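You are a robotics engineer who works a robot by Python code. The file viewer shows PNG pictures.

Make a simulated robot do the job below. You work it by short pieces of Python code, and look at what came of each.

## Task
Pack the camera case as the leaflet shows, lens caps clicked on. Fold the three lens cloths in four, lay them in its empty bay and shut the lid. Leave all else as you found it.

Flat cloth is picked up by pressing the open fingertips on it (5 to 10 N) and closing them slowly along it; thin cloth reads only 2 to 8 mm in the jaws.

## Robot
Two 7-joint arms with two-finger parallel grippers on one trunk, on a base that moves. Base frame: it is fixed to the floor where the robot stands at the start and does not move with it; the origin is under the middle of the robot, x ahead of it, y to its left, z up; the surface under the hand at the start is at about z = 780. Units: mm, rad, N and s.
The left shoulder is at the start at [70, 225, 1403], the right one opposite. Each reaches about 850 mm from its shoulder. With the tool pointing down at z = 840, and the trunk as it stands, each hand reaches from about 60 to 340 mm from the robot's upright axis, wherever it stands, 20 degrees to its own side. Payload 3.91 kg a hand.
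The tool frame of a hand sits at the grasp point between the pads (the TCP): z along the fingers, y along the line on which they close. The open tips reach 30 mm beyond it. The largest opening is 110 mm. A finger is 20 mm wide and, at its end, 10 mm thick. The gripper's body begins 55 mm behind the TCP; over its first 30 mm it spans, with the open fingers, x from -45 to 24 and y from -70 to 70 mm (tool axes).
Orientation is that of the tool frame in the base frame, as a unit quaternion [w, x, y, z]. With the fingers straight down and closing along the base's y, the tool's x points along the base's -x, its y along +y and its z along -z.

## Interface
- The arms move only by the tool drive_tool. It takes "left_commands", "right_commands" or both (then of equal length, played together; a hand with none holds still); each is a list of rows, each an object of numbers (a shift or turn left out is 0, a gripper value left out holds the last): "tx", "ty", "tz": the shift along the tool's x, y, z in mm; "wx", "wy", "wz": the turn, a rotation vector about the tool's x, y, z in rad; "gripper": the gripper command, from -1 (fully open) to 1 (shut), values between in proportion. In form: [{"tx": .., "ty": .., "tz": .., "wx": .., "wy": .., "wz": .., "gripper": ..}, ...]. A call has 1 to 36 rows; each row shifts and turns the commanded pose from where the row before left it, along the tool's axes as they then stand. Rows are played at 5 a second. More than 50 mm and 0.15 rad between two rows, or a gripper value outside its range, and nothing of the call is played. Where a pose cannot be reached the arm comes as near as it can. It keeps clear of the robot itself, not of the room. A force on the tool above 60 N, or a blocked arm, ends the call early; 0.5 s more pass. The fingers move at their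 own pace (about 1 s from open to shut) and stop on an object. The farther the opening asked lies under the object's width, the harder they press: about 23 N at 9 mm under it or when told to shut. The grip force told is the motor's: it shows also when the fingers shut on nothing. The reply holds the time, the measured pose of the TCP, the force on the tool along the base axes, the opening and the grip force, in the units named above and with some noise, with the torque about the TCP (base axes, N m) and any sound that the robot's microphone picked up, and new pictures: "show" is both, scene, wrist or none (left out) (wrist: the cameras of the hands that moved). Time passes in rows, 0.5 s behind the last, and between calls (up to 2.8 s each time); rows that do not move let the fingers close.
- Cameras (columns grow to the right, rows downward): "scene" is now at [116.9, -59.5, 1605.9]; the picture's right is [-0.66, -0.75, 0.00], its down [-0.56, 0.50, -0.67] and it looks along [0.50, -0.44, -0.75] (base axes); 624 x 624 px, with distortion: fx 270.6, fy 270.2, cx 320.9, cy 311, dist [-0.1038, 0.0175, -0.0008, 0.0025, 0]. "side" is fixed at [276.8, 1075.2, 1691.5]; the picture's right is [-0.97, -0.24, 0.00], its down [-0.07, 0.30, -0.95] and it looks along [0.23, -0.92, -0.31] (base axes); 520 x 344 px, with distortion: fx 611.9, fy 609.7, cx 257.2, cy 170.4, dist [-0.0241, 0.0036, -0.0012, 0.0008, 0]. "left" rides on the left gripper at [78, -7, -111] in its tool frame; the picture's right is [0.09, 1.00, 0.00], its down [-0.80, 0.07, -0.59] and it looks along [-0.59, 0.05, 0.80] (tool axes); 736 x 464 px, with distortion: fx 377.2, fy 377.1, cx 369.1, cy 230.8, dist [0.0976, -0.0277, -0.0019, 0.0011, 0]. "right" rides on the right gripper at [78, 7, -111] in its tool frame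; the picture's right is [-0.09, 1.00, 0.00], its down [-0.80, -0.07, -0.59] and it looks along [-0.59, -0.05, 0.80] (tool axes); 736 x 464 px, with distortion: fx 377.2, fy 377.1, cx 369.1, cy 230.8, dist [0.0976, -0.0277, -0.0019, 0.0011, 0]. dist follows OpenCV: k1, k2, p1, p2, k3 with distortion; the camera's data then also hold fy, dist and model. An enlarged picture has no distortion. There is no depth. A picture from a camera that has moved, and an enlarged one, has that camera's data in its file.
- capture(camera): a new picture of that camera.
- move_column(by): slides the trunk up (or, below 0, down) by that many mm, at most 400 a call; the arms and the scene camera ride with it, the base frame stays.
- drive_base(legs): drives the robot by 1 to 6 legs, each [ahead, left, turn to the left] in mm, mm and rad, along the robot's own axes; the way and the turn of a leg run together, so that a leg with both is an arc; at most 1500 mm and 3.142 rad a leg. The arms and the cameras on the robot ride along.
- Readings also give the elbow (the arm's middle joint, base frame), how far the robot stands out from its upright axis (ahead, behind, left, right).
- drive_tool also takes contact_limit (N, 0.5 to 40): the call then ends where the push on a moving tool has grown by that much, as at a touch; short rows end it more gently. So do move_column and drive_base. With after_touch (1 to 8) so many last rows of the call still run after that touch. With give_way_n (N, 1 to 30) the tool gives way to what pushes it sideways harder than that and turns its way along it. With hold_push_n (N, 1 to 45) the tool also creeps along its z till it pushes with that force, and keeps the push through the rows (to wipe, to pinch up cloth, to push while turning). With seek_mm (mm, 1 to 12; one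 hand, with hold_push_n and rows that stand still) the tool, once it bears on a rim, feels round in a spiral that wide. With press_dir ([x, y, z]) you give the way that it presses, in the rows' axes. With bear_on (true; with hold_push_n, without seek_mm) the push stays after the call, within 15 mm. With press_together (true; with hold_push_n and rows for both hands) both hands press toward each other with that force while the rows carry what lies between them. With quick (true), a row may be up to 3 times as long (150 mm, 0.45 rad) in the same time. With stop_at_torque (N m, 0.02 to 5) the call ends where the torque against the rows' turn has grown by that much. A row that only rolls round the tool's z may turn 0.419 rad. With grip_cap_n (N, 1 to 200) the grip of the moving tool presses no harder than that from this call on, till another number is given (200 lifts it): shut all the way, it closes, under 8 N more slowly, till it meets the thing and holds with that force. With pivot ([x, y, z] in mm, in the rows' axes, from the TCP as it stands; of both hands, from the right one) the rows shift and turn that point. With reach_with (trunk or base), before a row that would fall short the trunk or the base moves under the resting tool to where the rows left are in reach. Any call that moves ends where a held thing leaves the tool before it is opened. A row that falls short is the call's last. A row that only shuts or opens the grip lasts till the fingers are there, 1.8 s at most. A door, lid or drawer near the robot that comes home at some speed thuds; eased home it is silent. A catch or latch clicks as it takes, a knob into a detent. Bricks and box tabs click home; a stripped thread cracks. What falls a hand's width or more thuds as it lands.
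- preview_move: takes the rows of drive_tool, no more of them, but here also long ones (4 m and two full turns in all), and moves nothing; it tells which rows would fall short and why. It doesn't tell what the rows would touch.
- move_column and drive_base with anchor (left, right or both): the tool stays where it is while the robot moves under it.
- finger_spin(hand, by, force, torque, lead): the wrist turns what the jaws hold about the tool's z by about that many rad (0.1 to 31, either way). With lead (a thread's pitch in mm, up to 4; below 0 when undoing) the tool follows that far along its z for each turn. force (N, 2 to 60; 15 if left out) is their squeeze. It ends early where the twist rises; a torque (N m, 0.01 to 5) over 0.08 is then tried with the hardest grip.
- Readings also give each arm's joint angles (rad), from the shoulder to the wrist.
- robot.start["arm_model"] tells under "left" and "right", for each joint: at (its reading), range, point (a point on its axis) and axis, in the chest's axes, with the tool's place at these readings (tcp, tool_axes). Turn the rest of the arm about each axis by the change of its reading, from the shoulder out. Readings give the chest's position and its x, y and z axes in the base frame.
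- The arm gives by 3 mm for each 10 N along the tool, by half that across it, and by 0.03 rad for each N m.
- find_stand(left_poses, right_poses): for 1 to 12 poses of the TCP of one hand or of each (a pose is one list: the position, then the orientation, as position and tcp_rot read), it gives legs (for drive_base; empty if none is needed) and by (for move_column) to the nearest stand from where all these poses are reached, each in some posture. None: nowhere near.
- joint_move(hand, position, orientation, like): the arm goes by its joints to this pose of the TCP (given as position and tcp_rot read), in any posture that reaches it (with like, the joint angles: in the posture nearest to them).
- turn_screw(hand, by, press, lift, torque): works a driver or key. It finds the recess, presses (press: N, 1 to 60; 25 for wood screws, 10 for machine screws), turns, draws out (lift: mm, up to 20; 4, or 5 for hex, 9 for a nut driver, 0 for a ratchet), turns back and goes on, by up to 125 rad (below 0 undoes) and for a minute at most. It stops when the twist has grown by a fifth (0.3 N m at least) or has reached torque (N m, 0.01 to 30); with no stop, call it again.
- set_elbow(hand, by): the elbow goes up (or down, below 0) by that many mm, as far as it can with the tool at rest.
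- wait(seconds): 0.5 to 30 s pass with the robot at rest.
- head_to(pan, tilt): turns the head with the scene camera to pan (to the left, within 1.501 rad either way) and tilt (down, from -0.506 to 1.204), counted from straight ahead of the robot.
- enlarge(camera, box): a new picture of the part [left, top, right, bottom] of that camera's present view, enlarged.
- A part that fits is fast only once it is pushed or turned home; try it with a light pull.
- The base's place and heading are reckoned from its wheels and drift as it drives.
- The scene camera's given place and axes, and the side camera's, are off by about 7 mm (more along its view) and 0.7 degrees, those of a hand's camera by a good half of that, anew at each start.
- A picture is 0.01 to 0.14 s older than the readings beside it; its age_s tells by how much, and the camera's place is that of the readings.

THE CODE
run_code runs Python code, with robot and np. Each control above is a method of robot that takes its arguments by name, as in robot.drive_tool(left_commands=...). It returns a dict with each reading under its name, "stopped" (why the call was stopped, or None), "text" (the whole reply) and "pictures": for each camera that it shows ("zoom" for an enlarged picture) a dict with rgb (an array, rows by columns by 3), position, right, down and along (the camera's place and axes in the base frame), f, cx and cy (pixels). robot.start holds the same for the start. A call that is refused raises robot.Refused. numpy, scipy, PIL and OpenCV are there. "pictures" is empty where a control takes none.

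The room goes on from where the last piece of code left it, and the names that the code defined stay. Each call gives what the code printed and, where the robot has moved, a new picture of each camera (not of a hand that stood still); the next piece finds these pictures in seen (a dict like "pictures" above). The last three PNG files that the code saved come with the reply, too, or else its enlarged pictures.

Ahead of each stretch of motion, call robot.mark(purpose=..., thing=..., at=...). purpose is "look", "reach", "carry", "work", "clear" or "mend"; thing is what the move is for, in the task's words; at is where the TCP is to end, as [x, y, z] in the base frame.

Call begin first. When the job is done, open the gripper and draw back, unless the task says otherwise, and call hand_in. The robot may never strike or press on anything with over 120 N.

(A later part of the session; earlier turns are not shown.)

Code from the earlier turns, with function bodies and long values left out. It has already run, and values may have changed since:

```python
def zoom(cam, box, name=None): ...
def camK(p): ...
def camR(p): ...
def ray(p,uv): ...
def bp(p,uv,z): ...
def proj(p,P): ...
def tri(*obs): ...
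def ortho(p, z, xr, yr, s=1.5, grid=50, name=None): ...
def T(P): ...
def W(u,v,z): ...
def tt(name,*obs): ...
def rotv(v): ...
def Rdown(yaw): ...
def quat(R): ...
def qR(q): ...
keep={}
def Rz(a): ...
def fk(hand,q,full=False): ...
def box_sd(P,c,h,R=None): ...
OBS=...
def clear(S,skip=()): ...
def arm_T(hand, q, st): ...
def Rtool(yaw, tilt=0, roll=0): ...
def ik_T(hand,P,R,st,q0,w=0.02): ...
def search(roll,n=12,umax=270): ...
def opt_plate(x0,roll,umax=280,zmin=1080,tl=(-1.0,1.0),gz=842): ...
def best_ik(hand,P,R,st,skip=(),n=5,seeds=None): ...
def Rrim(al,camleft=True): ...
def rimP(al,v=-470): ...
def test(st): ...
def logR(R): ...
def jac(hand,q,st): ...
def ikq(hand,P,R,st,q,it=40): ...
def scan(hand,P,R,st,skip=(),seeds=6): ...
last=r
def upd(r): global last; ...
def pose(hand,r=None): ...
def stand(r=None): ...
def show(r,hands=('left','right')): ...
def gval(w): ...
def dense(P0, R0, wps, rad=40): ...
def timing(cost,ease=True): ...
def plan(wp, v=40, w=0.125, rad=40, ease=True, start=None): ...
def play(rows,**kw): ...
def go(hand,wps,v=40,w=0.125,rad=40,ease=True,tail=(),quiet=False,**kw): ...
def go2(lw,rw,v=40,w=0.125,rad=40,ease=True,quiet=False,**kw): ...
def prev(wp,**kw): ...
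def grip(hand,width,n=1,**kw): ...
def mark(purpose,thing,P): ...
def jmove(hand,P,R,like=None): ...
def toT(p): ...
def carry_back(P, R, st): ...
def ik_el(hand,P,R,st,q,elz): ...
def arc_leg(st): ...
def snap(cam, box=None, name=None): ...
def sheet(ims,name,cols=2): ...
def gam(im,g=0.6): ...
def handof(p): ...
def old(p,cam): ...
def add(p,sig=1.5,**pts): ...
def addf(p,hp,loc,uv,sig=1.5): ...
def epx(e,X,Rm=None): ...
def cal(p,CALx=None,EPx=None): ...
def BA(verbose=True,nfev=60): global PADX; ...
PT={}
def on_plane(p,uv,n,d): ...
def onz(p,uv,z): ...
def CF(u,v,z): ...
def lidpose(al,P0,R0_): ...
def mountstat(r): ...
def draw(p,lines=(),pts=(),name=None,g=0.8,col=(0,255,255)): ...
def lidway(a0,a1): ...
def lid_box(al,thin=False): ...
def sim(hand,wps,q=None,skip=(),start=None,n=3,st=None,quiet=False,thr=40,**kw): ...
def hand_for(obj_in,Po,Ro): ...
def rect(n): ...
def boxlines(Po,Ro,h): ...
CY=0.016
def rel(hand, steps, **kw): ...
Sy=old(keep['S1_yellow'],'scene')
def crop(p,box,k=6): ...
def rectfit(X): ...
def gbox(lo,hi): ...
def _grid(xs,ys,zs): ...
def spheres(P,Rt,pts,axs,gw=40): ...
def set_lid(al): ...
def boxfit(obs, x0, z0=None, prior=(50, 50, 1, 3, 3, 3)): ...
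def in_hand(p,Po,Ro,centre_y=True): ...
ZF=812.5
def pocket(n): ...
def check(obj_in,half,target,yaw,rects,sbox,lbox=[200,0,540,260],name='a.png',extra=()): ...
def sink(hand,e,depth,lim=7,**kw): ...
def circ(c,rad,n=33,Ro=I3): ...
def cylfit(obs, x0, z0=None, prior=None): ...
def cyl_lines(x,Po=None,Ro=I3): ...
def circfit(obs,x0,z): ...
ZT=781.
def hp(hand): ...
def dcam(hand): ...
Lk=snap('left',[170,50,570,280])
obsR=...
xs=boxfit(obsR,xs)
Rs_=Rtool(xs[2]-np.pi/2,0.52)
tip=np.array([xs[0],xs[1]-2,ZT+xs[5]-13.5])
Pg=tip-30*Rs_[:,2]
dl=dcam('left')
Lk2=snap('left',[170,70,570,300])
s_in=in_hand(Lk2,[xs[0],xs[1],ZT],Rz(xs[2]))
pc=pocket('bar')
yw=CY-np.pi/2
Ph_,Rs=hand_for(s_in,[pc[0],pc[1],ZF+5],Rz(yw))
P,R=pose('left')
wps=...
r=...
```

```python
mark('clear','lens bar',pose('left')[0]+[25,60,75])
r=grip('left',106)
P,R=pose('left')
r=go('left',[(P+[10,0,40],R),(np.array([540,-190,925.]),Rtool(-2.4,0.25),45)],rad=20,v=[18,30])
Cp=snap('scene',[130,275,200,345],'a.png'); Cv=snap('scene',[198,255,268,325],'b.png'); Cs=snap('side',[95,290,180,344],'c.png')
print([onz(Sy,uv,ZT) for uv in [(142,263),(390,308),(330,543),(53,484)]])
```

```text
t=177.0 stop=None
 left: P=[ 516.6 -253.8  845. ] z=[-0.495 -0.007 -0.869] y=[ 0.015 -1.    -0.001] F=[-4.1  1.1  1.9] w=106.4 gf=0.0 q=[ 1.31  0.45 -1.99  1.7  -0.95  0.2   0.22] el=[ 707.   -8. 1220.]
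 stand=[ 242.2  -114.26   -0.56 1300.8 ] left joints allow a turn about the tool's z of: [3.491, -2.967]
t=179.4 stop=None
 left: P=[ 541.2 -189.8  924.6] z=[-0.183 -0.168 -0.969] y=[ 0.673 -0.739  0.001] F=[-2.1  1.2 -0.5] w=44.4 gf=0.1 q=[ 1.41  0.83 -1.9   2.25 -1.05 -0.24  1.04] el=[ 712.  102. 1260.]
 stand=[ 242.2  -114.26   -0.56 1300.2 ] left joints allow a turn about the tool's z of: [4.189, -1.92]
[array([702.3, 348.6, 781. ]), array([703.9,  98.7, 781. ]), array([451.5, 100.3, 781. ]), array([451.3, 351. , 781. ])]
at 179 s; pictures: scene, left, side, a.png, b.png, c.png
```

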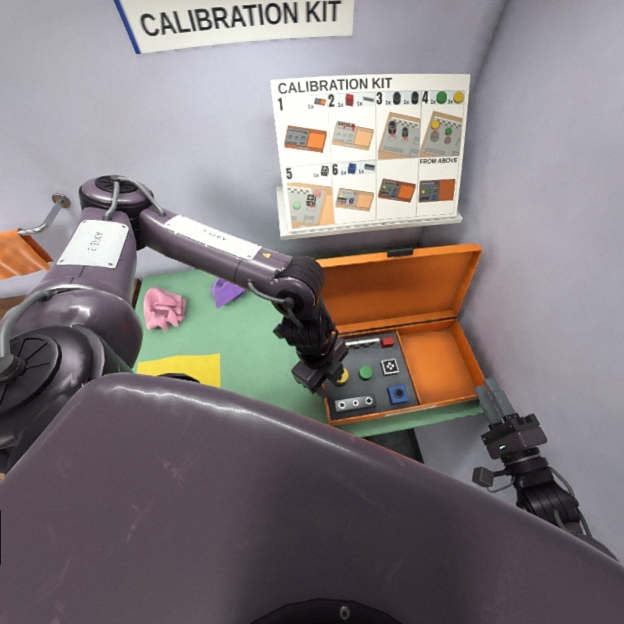

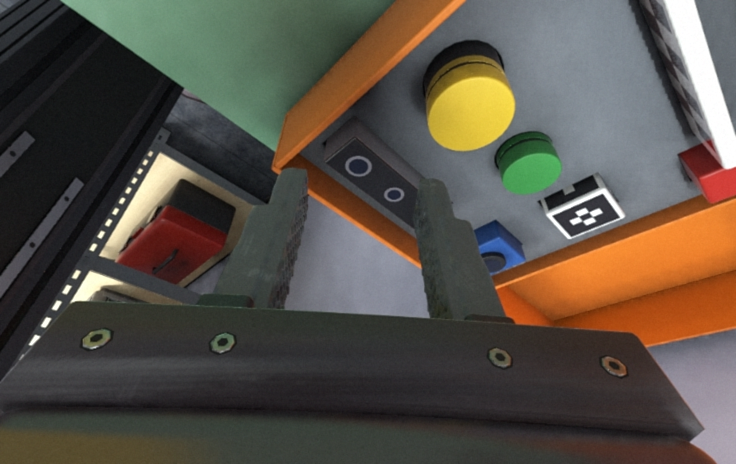

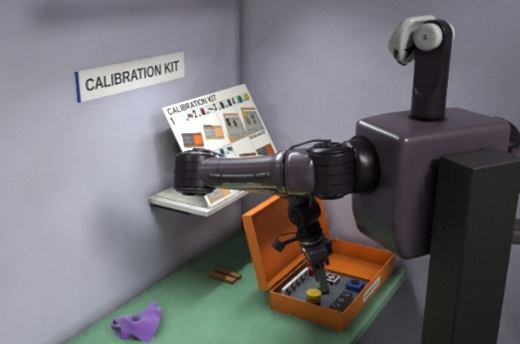

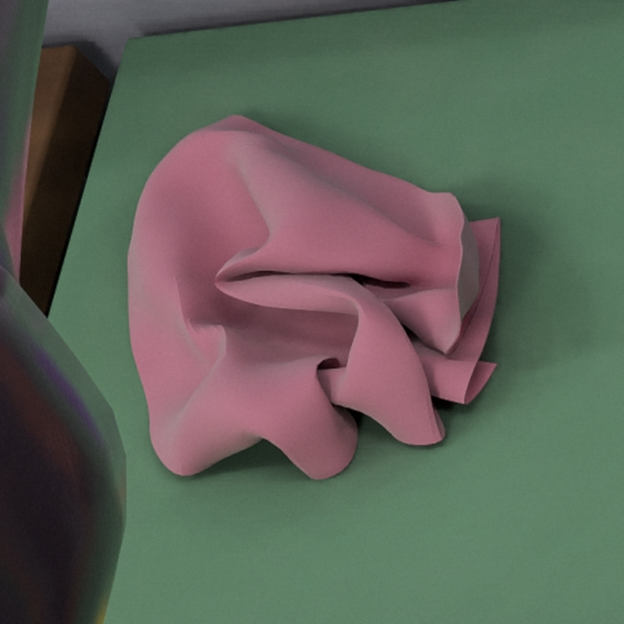

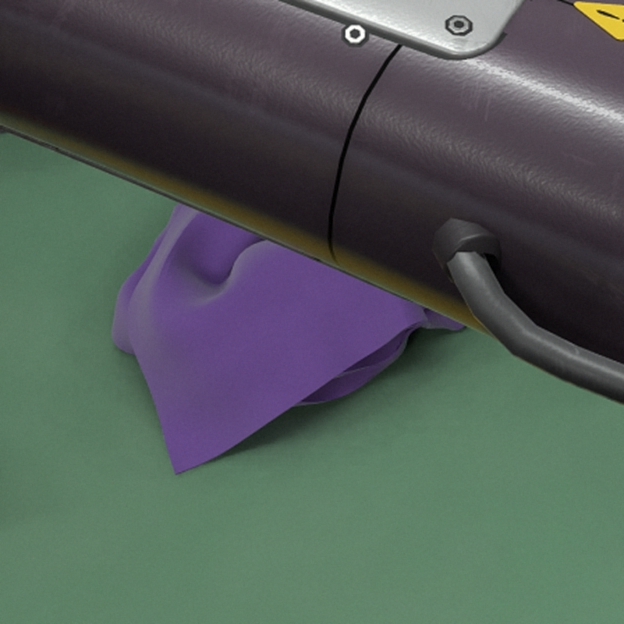

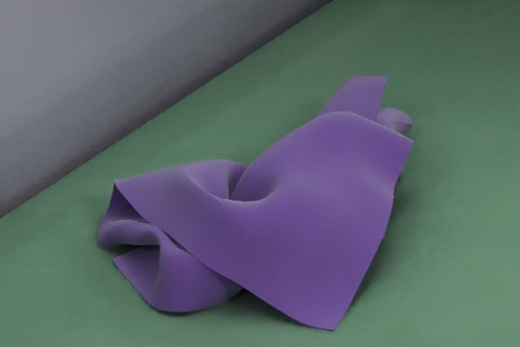

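```python
keep['packed']=snap('scene',[305,310,425,430])
stB=(228,170,0.0,1300)
for h in('left','right'):
    s0=stand(); q=last[h+'_joint angles']
    print(h,[min((round(v),k) for k,v in clear(spheres(*arm_T(h,q,(s0[0]+(stB[0]-s0[0])*f,s0[1]+(stB[1]-s0[1])*f,s0[2]+(stB[2]-s0[2])*f,1300)))).items()) for f in np.linspace(0,1,6)])
leg=arc_leg(stB); print(leg)
mark('reach','yellow lens cloth',(474,335,830))
r=upd(robot.drive_base(legs=[leg])); show(r)
r=upd(robot.head_to(pan=-0.12,tilt=1.05))
EPOCH=2
```

```text
left [(107, 'lidL'), (133, 'lidL'), (193, 'lidL'), (193, 'table'), (193, 'table'), (193, 'table')]
right [(64, 'rwall'), (114, 'case'), (102, 'case'), (101, 'case'), (101, 'case'), (122, 'case')]
[-92.85790673050192, 272.95200078615767, 0.556]
t=181.9 stop=None
 left: P=[519.7 270.1 924.4] z=[-0.069 -0.242 -0.968] y=[ 0.962 -0.272 -0.   ] F=[-1.9  0.4  0.3] w=44.4 gf=0.1 q=[ 1.41  0.83 -1.9   2.25 -1.05 -0.24  1.03] el=[ 510.  608. 1260.]
 right: P=[594.1 -37.9 984.6] z=[ 0.832  0.546 -0.099] y=[0.083 0.053 0.995] F=[ 0.7 -1.1  3.6] w=29.7 gf=0.1 q=[-0.88  0.4   0.26  2.19 -0.47  0.32  1.88] el=[  98. -172. 1110.]
 stand=[ 229.18  171.91   -0.   1300.2 ]
at 183 s; pictures: scene, right, left, side, 287_zoom.png
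```

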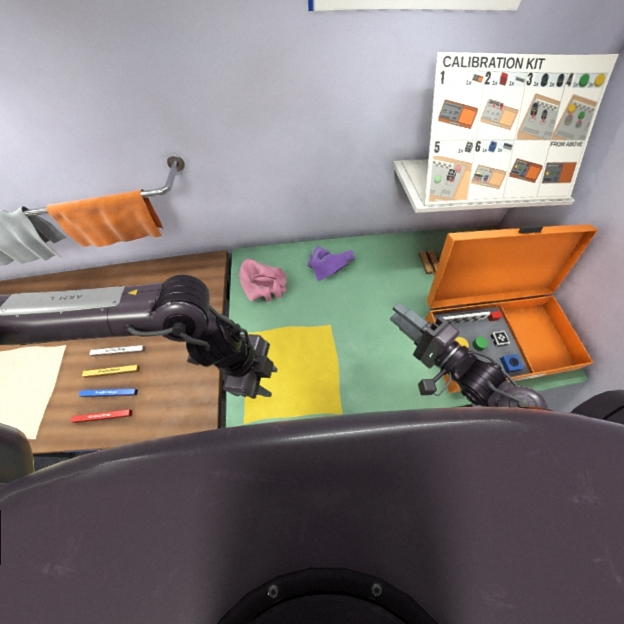

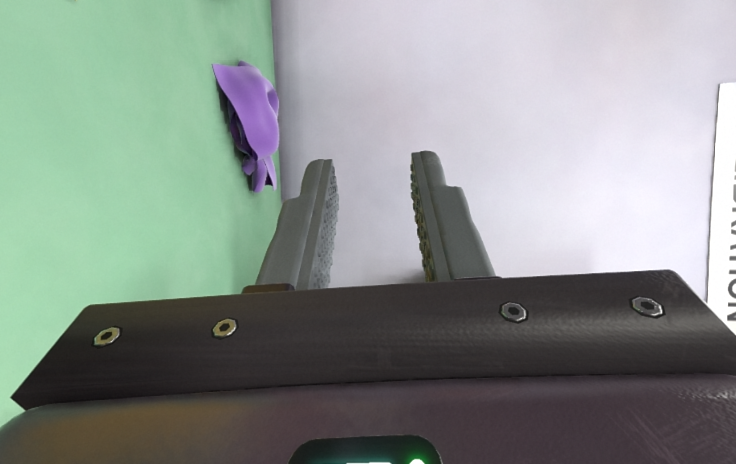

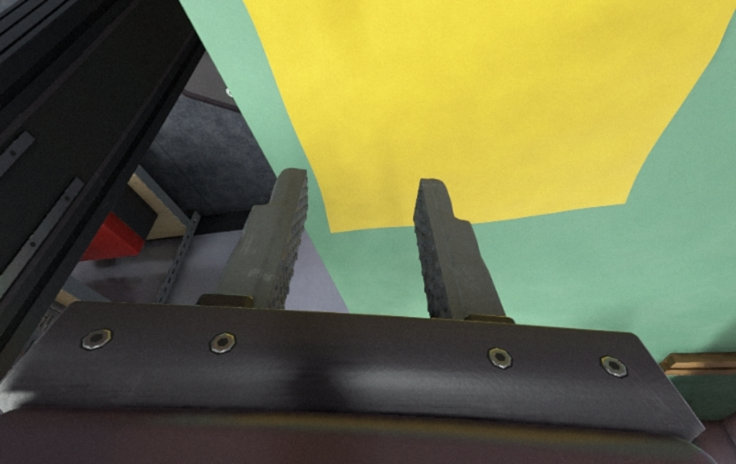

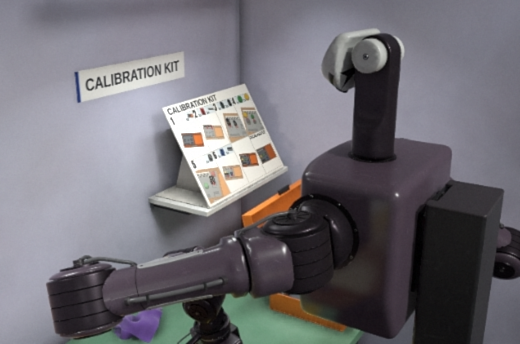

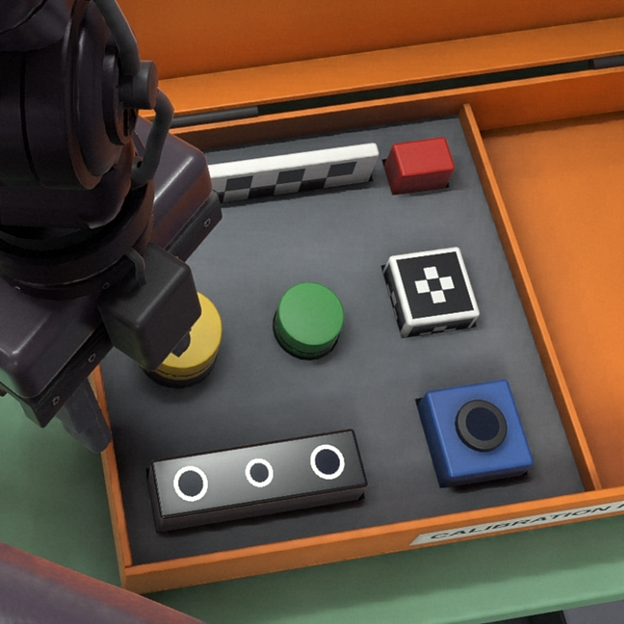

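```python
def top(p,z,ur,vr,s=2.5,grid=50,name=None,g=0.9):
    c=cal(p); c['rgb']=gam(p['rgb'],g); return ortho(c,z,ur,vr,s,grid,name)
Sw=snap('scene',[215,280,375,440]); top(Sw,ZT+1,(410,770),(0,420),2.5,50,'a.png')
Sc3=snap('scene',[425,215,605,395]); 
draw(Sc3,[rect('blue'),rect('cube'),rect('red'),[PT['lidTLi'],PT['lidTRi']],[PT['caseBL'],PT['caseFL']],[PT['lidBL'],PT['lidTLi']]],name='b.png')
Lw=snap('left'); print([onz(Lw,uv,ZT+1) for uv in [(331,233),(626,204)]])
```

```text
[array([450.2, 106.3, 782. ]), array([700.3, 101.9, 782. ])]
at 183 s; pictures: a.png, b.png
```

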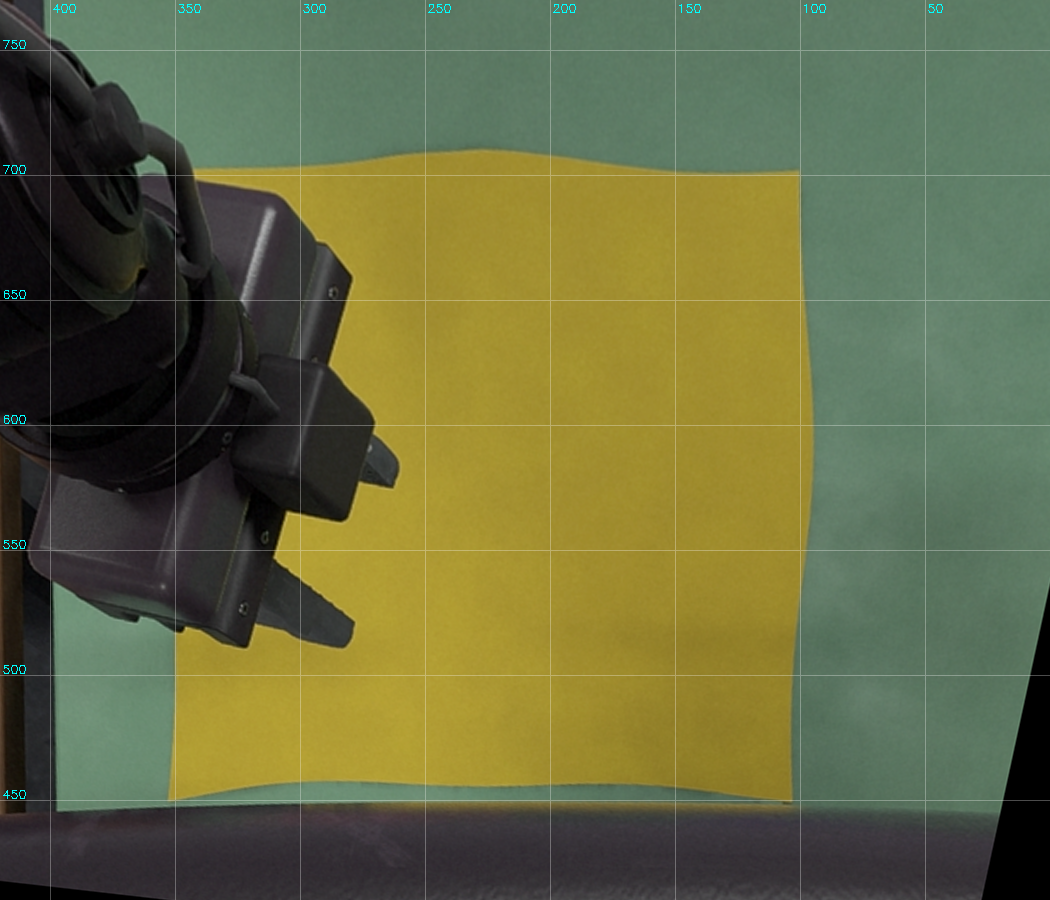

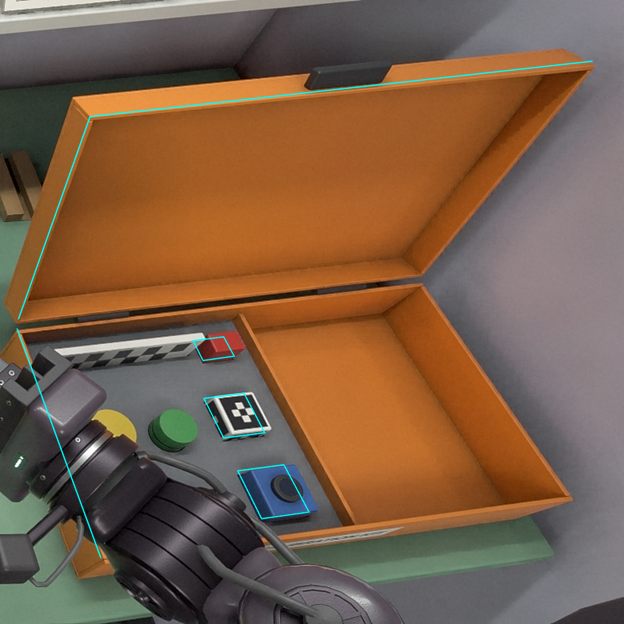

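```python
ZC=ZT+2
PL=np.array([477,338,ZC+30]); PR=np.array([477,118,ZC+30]); RL=Rtool(-np.pi/2); RR=Rtool(-np.pi/2)
up=np.array([0,0,22.])
for RRx in (Rtool(-np.pi/2),Rtool(np.pi/2)):
    q=sim('right',[(np.array([520,60,900.]),Rtool(0,0.3)@Rz(0) if RRx[1,0]<0 else Rtool(-1.3,0.1)),(PR+up,RRx)],thr=60)
    sim('right',[(PR+[85,0,85],RRx),(PR+[170,0,10],RRx)],q=q,start=(PR,RRx),thr=60)
q=sim('left',[(PL+[10,-10,60],RL),(PL+up,RL)],thr=60)
sim('left',[(PL+[85,0,85],RL),(PL+[170,0,10],RL)],q=q,start=(PL,RL),thr=60)
for RRx in (Rtool(-np.pi/2),Rtool(np.pi/2)): print(scan('right',PR,RRx,stand()))
```

```text
16 rows {} jm 0.04 q [-0.37  0.26 -0.62  2.08 -0.27 -1.64  2.5 ] el [ 207. -118. 1022.]
7 rows {} jm 0.18 q [ 0.02 -0.04 -0.38  1.62 -0.29 -1.66  2.24] el [ 323.  -35. 1002.]
27 rows {} jm 0.0 q [-0.41 -0.15 -0.24  1.96 -1.47 -1.8   0.06] el [ 200.   -4. 1021.]
7 rows {} jm 0.0 q [ 0.12 -0.16 -0.14  1.46 -1.28 -1.72 -0.13] el [ 355.   -2. 1010.]
6 rows {} jm 0.25 q [ 1.24  0.82 -2.09  2.17 -1.03 -0.6   1.25] el [ 502.  604. 1220.]
7 rows {} jm 0.3 q [ 1.32  0.64 -1.97  1.66 -1.04 -0.24  0.99] el [ 541.  562. 1231.]
('table', 88, 0.33, array([-0.36,  0.24, -0.58,  2.01, -0.48, -1.58,  2.67]), array([ 210., -114., 1020.]))
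('table', 88, 0.31, array([-0.34,  0.09, -0.41,  1.94, -1.16, -1.63,  0.  ]), array([ 216.,  -73., 1012.]))
at 183 s; pictures: none, as the robot has not moved
```

```python
lw=[(PL+[15,-20,70],RL,36),(PL+up,RL)]; rw=[(PR+[25,-30,85],Rtool(-1.45,0.1),36),(PR+up,RR)]
prev({'left':lw,'right':rw})
mark('reach','yellow lens cloth',PL)
r=go2(lw,rw,rad=40,v=[40,22],w=0.135,show='wrist')
```

```text
16 rows: every row is in reach
t=188.8 stop=None
 left: P=[477.4 337.3 835.2] z=[-0.001 -0.002 -1.   ] y=[ 1.     0.003 -0.001] F=[-1.6 -2.   0.2] w=35.7 gf=0.0 q=[ 1.25  0.81 -2.09  2.18 -1.03 -0.6   1.26] el=[ 504.  604. 1220.]
 right: P=[477.3 118.6 834.9] z=[ 0.001 -0.006 -1.   ] y=[ 1.    -0.001  0.001] F=[-0.9  1.3 -1.8] w=35.7 gf=0.1 q=[-0.3   0.35 -0.79  2.09  0.2  -1.64  2.22] el=[ 226. -141. 1021.]
 stand=[ 229.15  172.     -0.   1299.3 ] left joints allow a turn about the tool's z of: [4.363, -1.745] right joints allow a turn about the tool's z of: [1.396, -2.443]
at 189 s; pictures: scene, right, left, side
```

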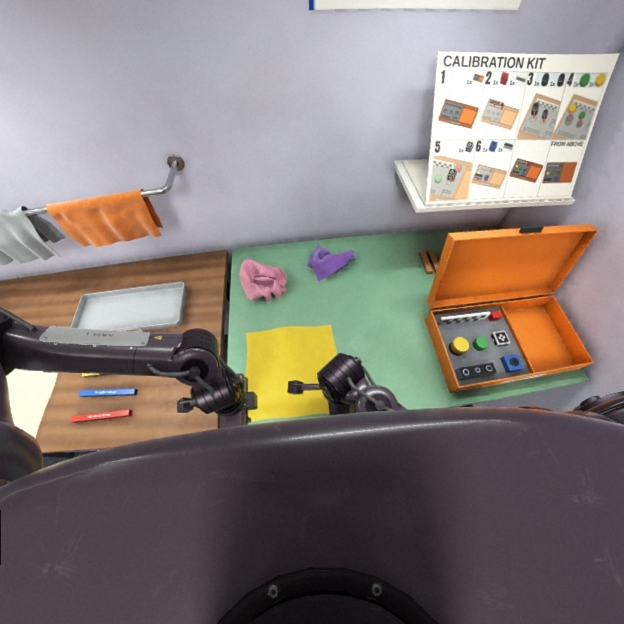

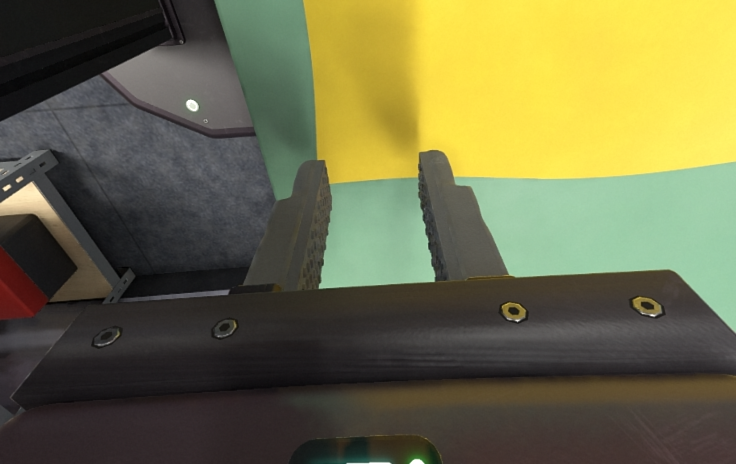

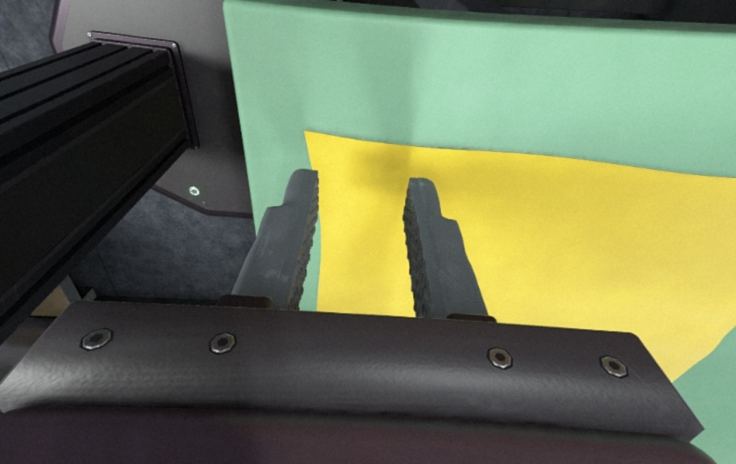

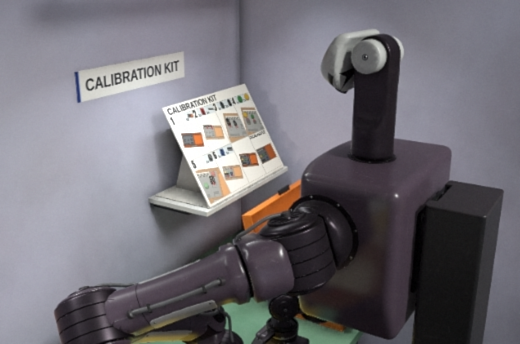

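```python
Lw=snap('left'); Rw=snap('right'); print(onz(Lw,(305,131),ZC),[onz(Rw,uv,ZC) for uv in [(318,155),(335,184),(410,177)]])
Cp2=snap('scene',[228,245,298,315]); Cv2=snap('scene',[295,230,365,300])
r=go2([(PL+[0,0,2.5],RL)],[(PR+[0,0,2.5],RR)],v=12,quiet=True)
def pinch(hands,w0=36,step=4.5,push=7,**kw):
    ws=list(np.arange(w0-step,11,-step)); rows=[{}]*4+[dict(gripper=gval(w)) for w in ws]+[dict(gripper=1.0),{},{}]
    r=upd(robot.drive_tool(**{h+'_commands':rows for h in hands},hold_push_n=push,**kw)); show(r,hands); return r
mark('work','yellow lens cloth',PL)
r=pinch(('left','right'),show='wrist')
La_=snap('left',[250,80,490,260]); Ra_=snap('right',[250,80,490,260]); sheet([gam(La_['rgb'],0.9),gam(Ra_['rgb'],0.9)],'a.png')
```

```text
[451.1 353.6 783. ] [array([452.4, 119.9, 783. ]), array([457.8, 104.6, 783. ]), array([493.3, 105.2, 783. ])]
t=194.1 stop=None
 left: P=[477.1 337.8 811.2] z=[ 0.004 -0.005 -1.   ] y=[ 1.    -0.007  0.004] F=[-1.6 -0.6  8.1] w=2.1 gf=23.2 q=[ 1.19  0.8  -2.1   2.11 -0.95 -0.62  1.18] el=[ 502.  601. 1208.]
 right: P=[477.9 118.4 811.3] z=[ 0.003  0.008 -1.   ] y=[ 1.    -0.004  0.003] F=[-1.4  1.7  6.3] w=2.1 gf=23.0 q=[-0.32  0.32 -0.76  2.03  0.2  -1.56  2.18] el=[ 218. -134. 1021.]
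 stand=[ 229.15  172.     -0.   1299.4 ] left joints allow a turn about the tool's z of: [4.363, -1.92] right joints allow a turn about the tool's z of: [1.571, -6.283]
at 194 s; pictures: scene, right, left, side, a.png
```

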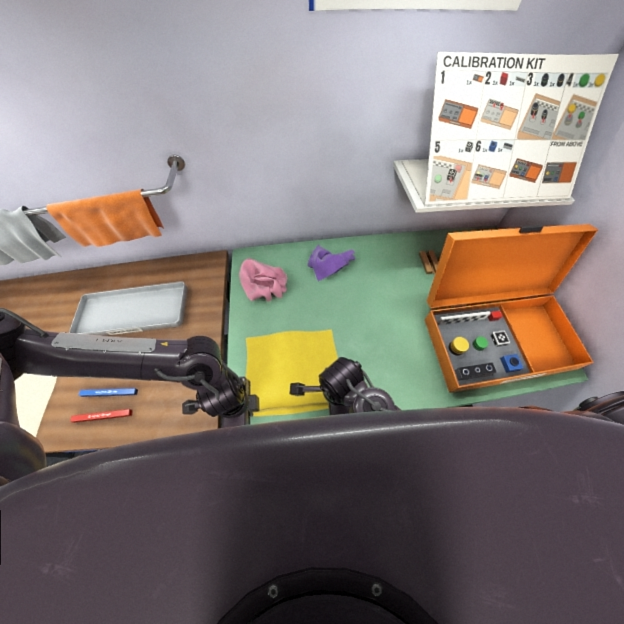

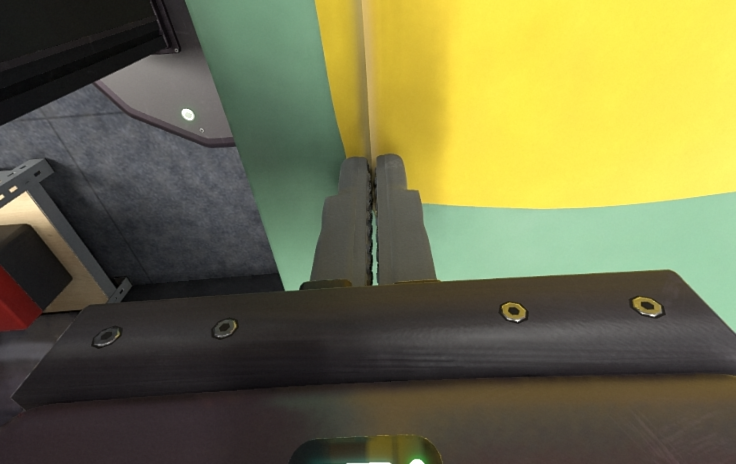

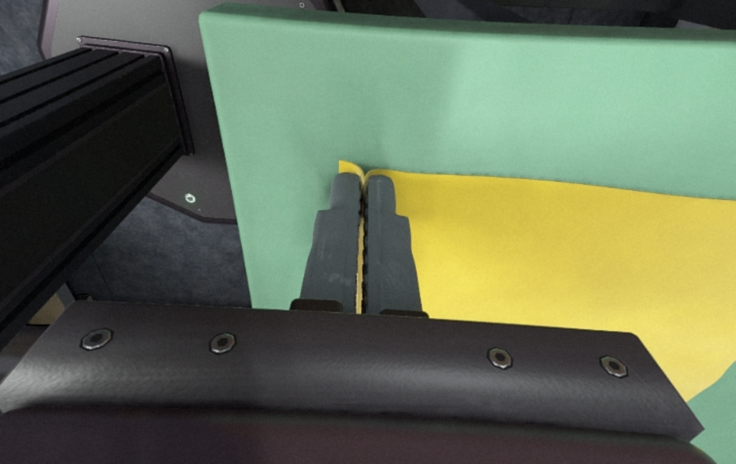

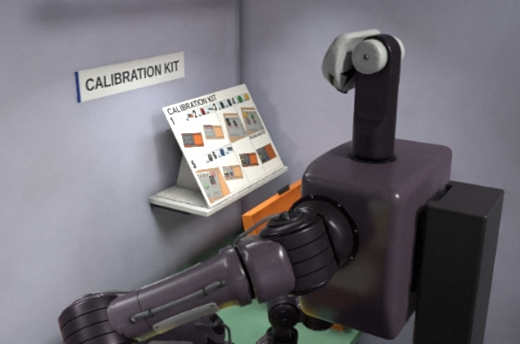

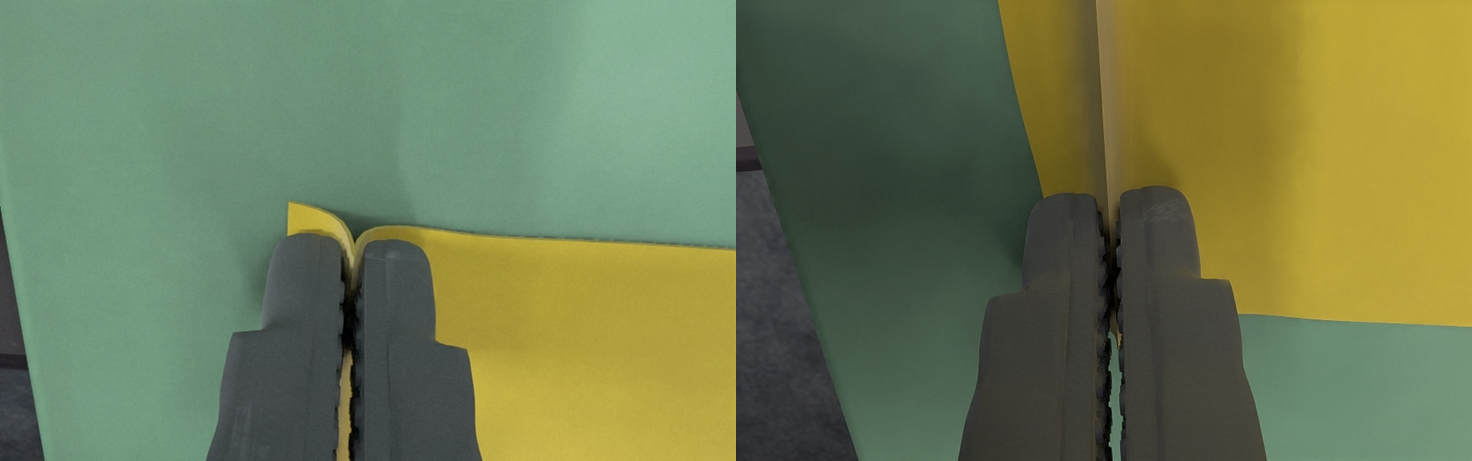

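```python
Sw=snap('scene',[215,280,375,440]); top(Sw,ZT+1,(410,770),(0,420),2.0,50,'b.png')
def both(ds,v=22,rad=30,RL_=None,RR_=None,**kw):
    Pl,Rl=pose('left'); Pr,Rr=pose('right')
    return go2([(Pl+d,Rl if RL_ is None else RL_) for d in np.array(ds,float)],[(Pr+d,Rr if RR_ is None else RR_) for d in np.array(ds,float)],v=v,rad=rad,**kw)
mark('work','yellow lens cloth',(643,338,825))
r=both([(14,0,35),(70,0,82),(120,0,66),(148,0,38)],v=20,RL_=RL,RR_=RR,show='wrist')
Sw=snap('scene',[215,280,375,440],'a.png')
```

```text
t=197.0 stop=None
 left: P=[624.1 338.3 846.6] z=[-0.002  0.007 -1.   ] y=[ 1.     0.003 -0.002] F=[-2.6 -0.8  0.5] w=2.1 gf=23.1 q=[ 1.34  0.7  -1.94  1.8  -1.11 -0.28  1.07] el=[ 532.  577. 1239.]
 right: P=[625.2 118.8 845.5] z=[ 0.    -0.003 -1.   ] y=[1.    0.006 0.   ] F=[-0.9  2.9 -0.6] w=2.1 gf=23.3 q=[-0.02  0.05 -0.54  1.77  0.17 -1.73  1.94] el=[ 310.  -55. 1000.]
 stand=[ 229.15  172.     -0.   1299.8 ] left joints allow a turn about the tool's z of: [4.363, -2.094] right joints allow a turn about the tool's z of: [1.92, -1.92]
at 197 s; pictures: scene, right, left, side, b.png, a.png
```

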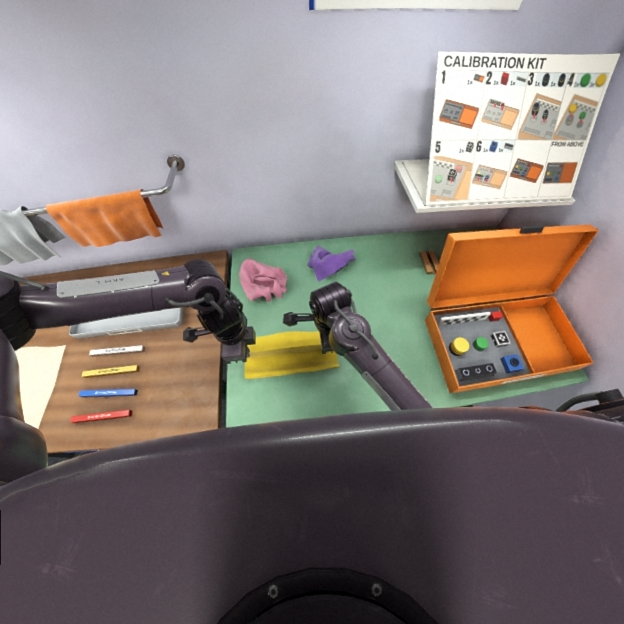

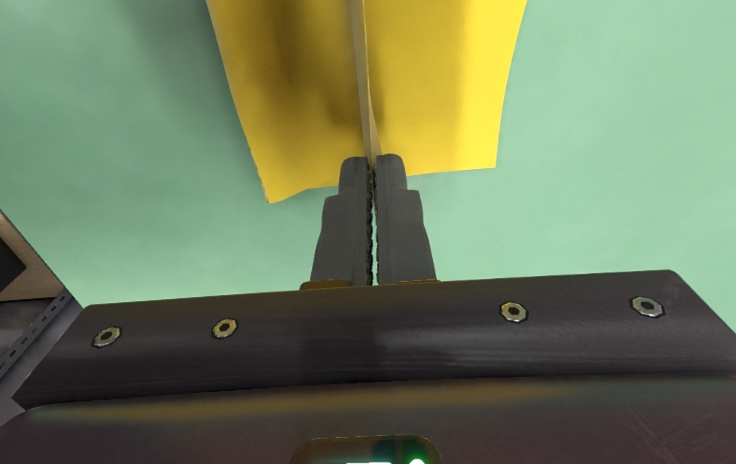

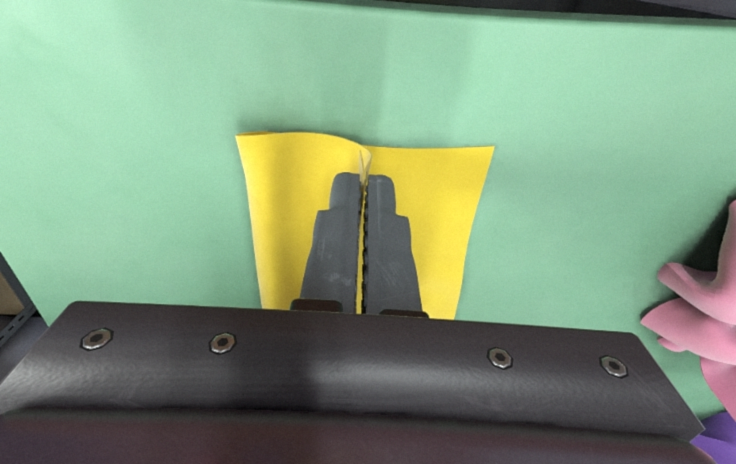

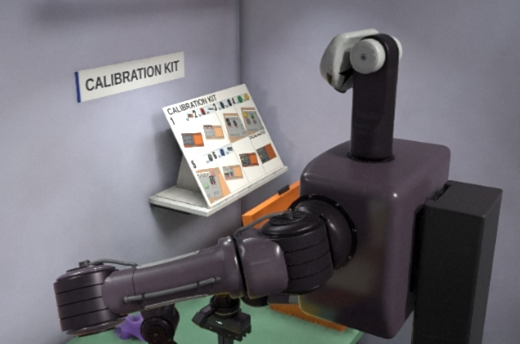

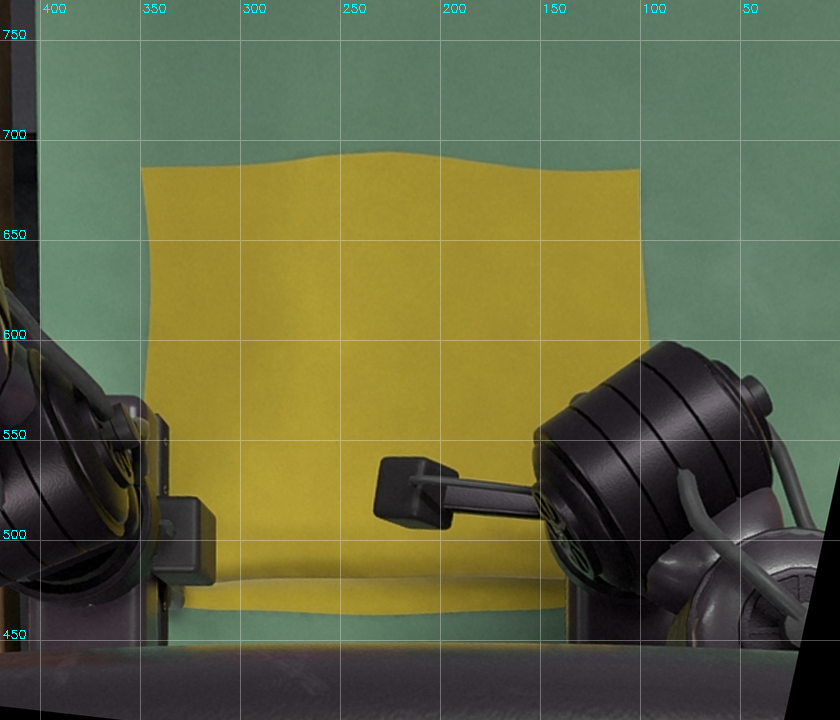

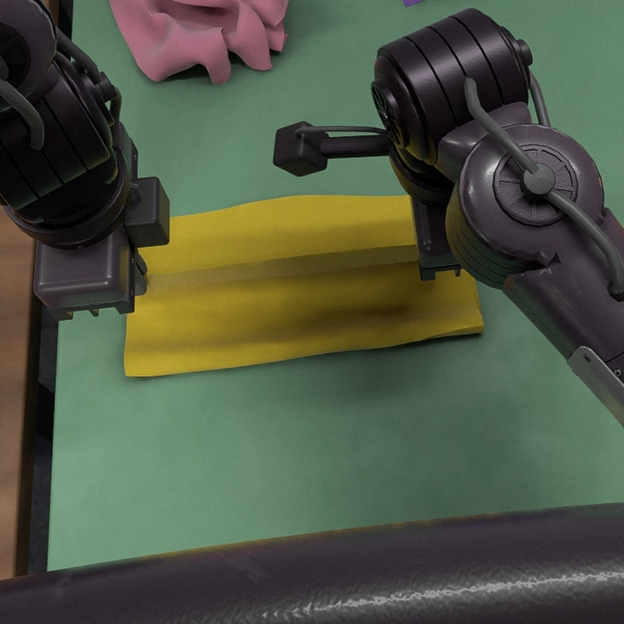

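```python
La_=snap('left',[215,100,515,260]); Ra_=snap('right',[240,80,520,240]); sheet([gam(La_['rgb'],1.1),gam(Ra_['rgb'],1.1)],'a.png')
Lw=snap('left'); Rw=snap('right')
print(onz(Lw,(495,146),782),onz(Rw,(497,167),782),onz(Lw,(235,135),787),onz(Rw,(269,203),787))
```

```text
[686.  350.2 782. ] [684. 101. 782.] [565.1 347.  787. ] [569.4  92.6 787. ]
at 197 s; pictures: a.png
```

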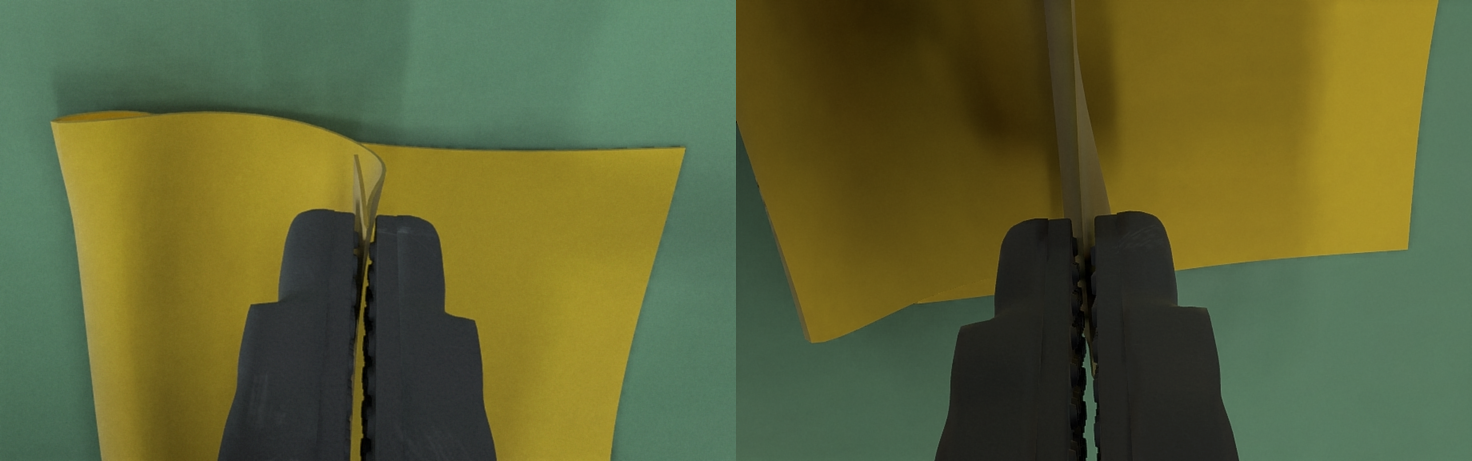

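```python
r=go2([(np.array([644,337,823.]),RL)],[(np.array([644,117,823.]),RR)],v=14,quiet=True)
mark('clear','yellow lens cloth',(660,338,860))
rows=[dict(gripper=gval(70)),{},{},dict(ty=6),dict(ty=8,tz=-4),dict(ty=6,tz=-12),dict(tz=-14)]
r=upd(robot.drive_tool(left_commands=rows,right_commands=rows,show='wrist')); show(r)
Sw=snap('scene',[215,280,375,440],'a.png')
```

```text
t=200.7 stop=None
 left: P=[664.1 336.6 852.6] z=[-0.002  0.001 -1.   ] y=[ 1.     0.003 -0.002] F=[-2.3 -0.5 -0.1] w=70.3 gf=0.0 q=[ 1.38  0.65 -1.92  1.68 -1.11 -0.21  1.02] el=[ 543.  564. 1245.]
 right: P=[663.8 116.9 852.8] z=[-0.002 -0.003 -1.   ] y=[ 1.    -0.001 -0.002] F=[-1.2  1.  -2.1] w=69.6 gf=0.1 q=[ 0.08 -0.01 -0.49  1.66  0.17 -1.75  1.89] el=[ 340.  -40. 1002.]
 stand=[ 229.15  172.     -0.   1299.7 ] left joints allow a turn about the tool's z of: [4.189, -2.094] right joints allow a turn about the tool's z of: [1.92, -1.92]
at 201 s; pictures: scene, right, left, side, a.png
```

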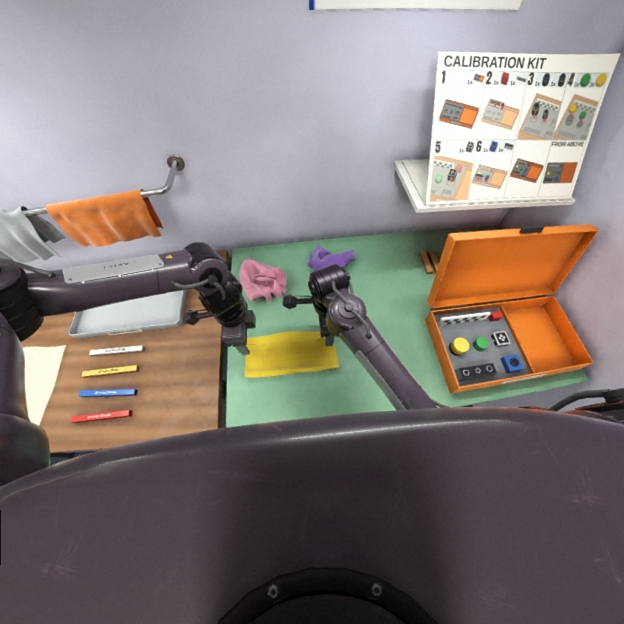

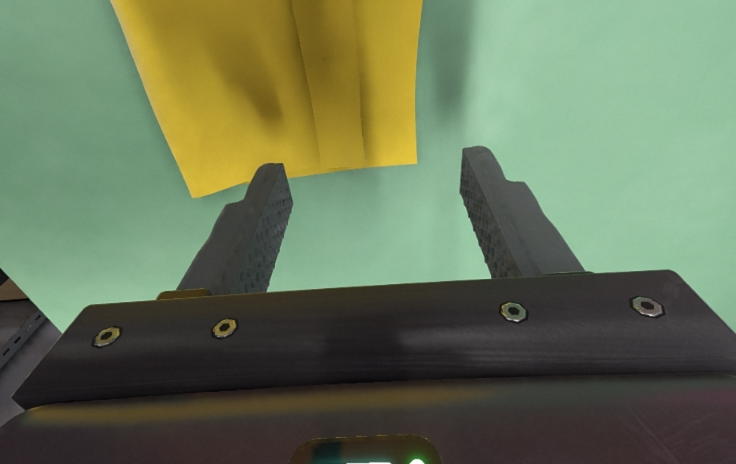

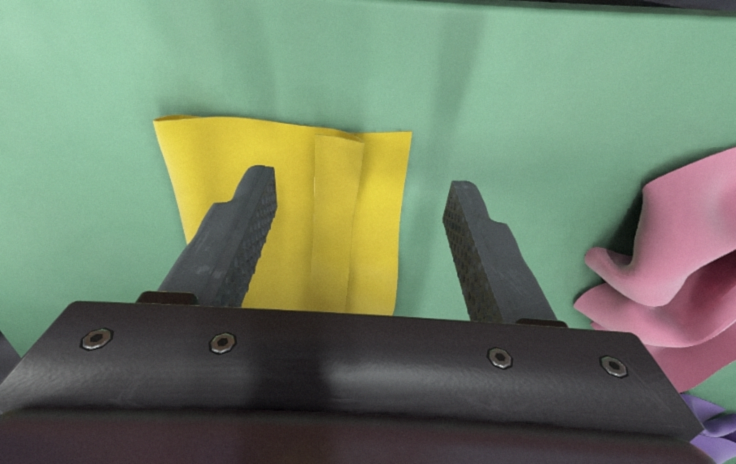

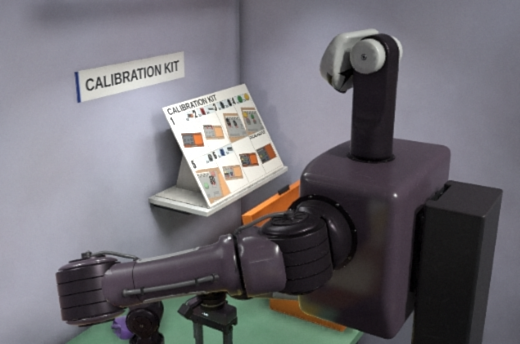

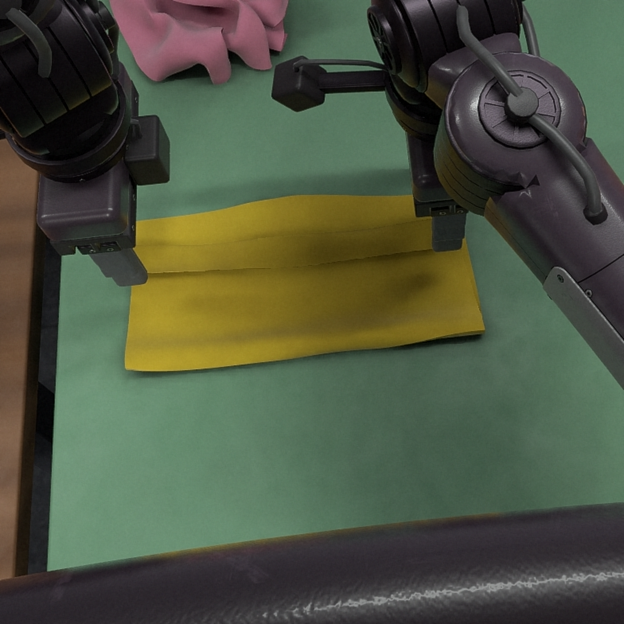

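```python
La_=snap('left',[280,100,440,200]); Lb_=snap('left',[130,90,290,190]); Ra_=snap('right',[280,100,440,200]); Sa_=snap('scene',[238,325,298,385])
def enh(im,lo=2,hi=99.5):
    a,b=np.percentile(im.mean(2),[lo,hi]); return np.clip((im.astype(float)-a*0.8)/(b*1.25-a*0.8)*255,0,255).astype(np.uint8)
sheet([La_['rgb'],Lb_['rgb'],Ra_['rgb'],gam(Sa_['rgb'],0.8)],'a.png')
Lw=snap('left'); Rw=snap('right')
print('left: edge',onz(Lw,(315,136),785),'crease',onz(Lw,(364,142),785),'far',onz(Lw,(412,131),781.5),'fold',onz(Lw,(153,121),787))
print('right: edge',onz(Rw,(321,169),785),'crease',onz(Rw,(364,166),785),'far',onz(Rw,(417,163),781.5),'fold',onz(Rw,(193,198),787))
```

```text
left: edge [640.2 344.6 785. ] crease [663.8 343.7 785. ] far [686.6 349.8 781.5] fold [567.5 345.  787. ]
right: edge [635.3 103.  785. ] crease [657.3 102.9 785. ] far [684.2 100.3 781.5] fold [566.1  92.5 787. ]
at 201 s; pictures: a.png
```

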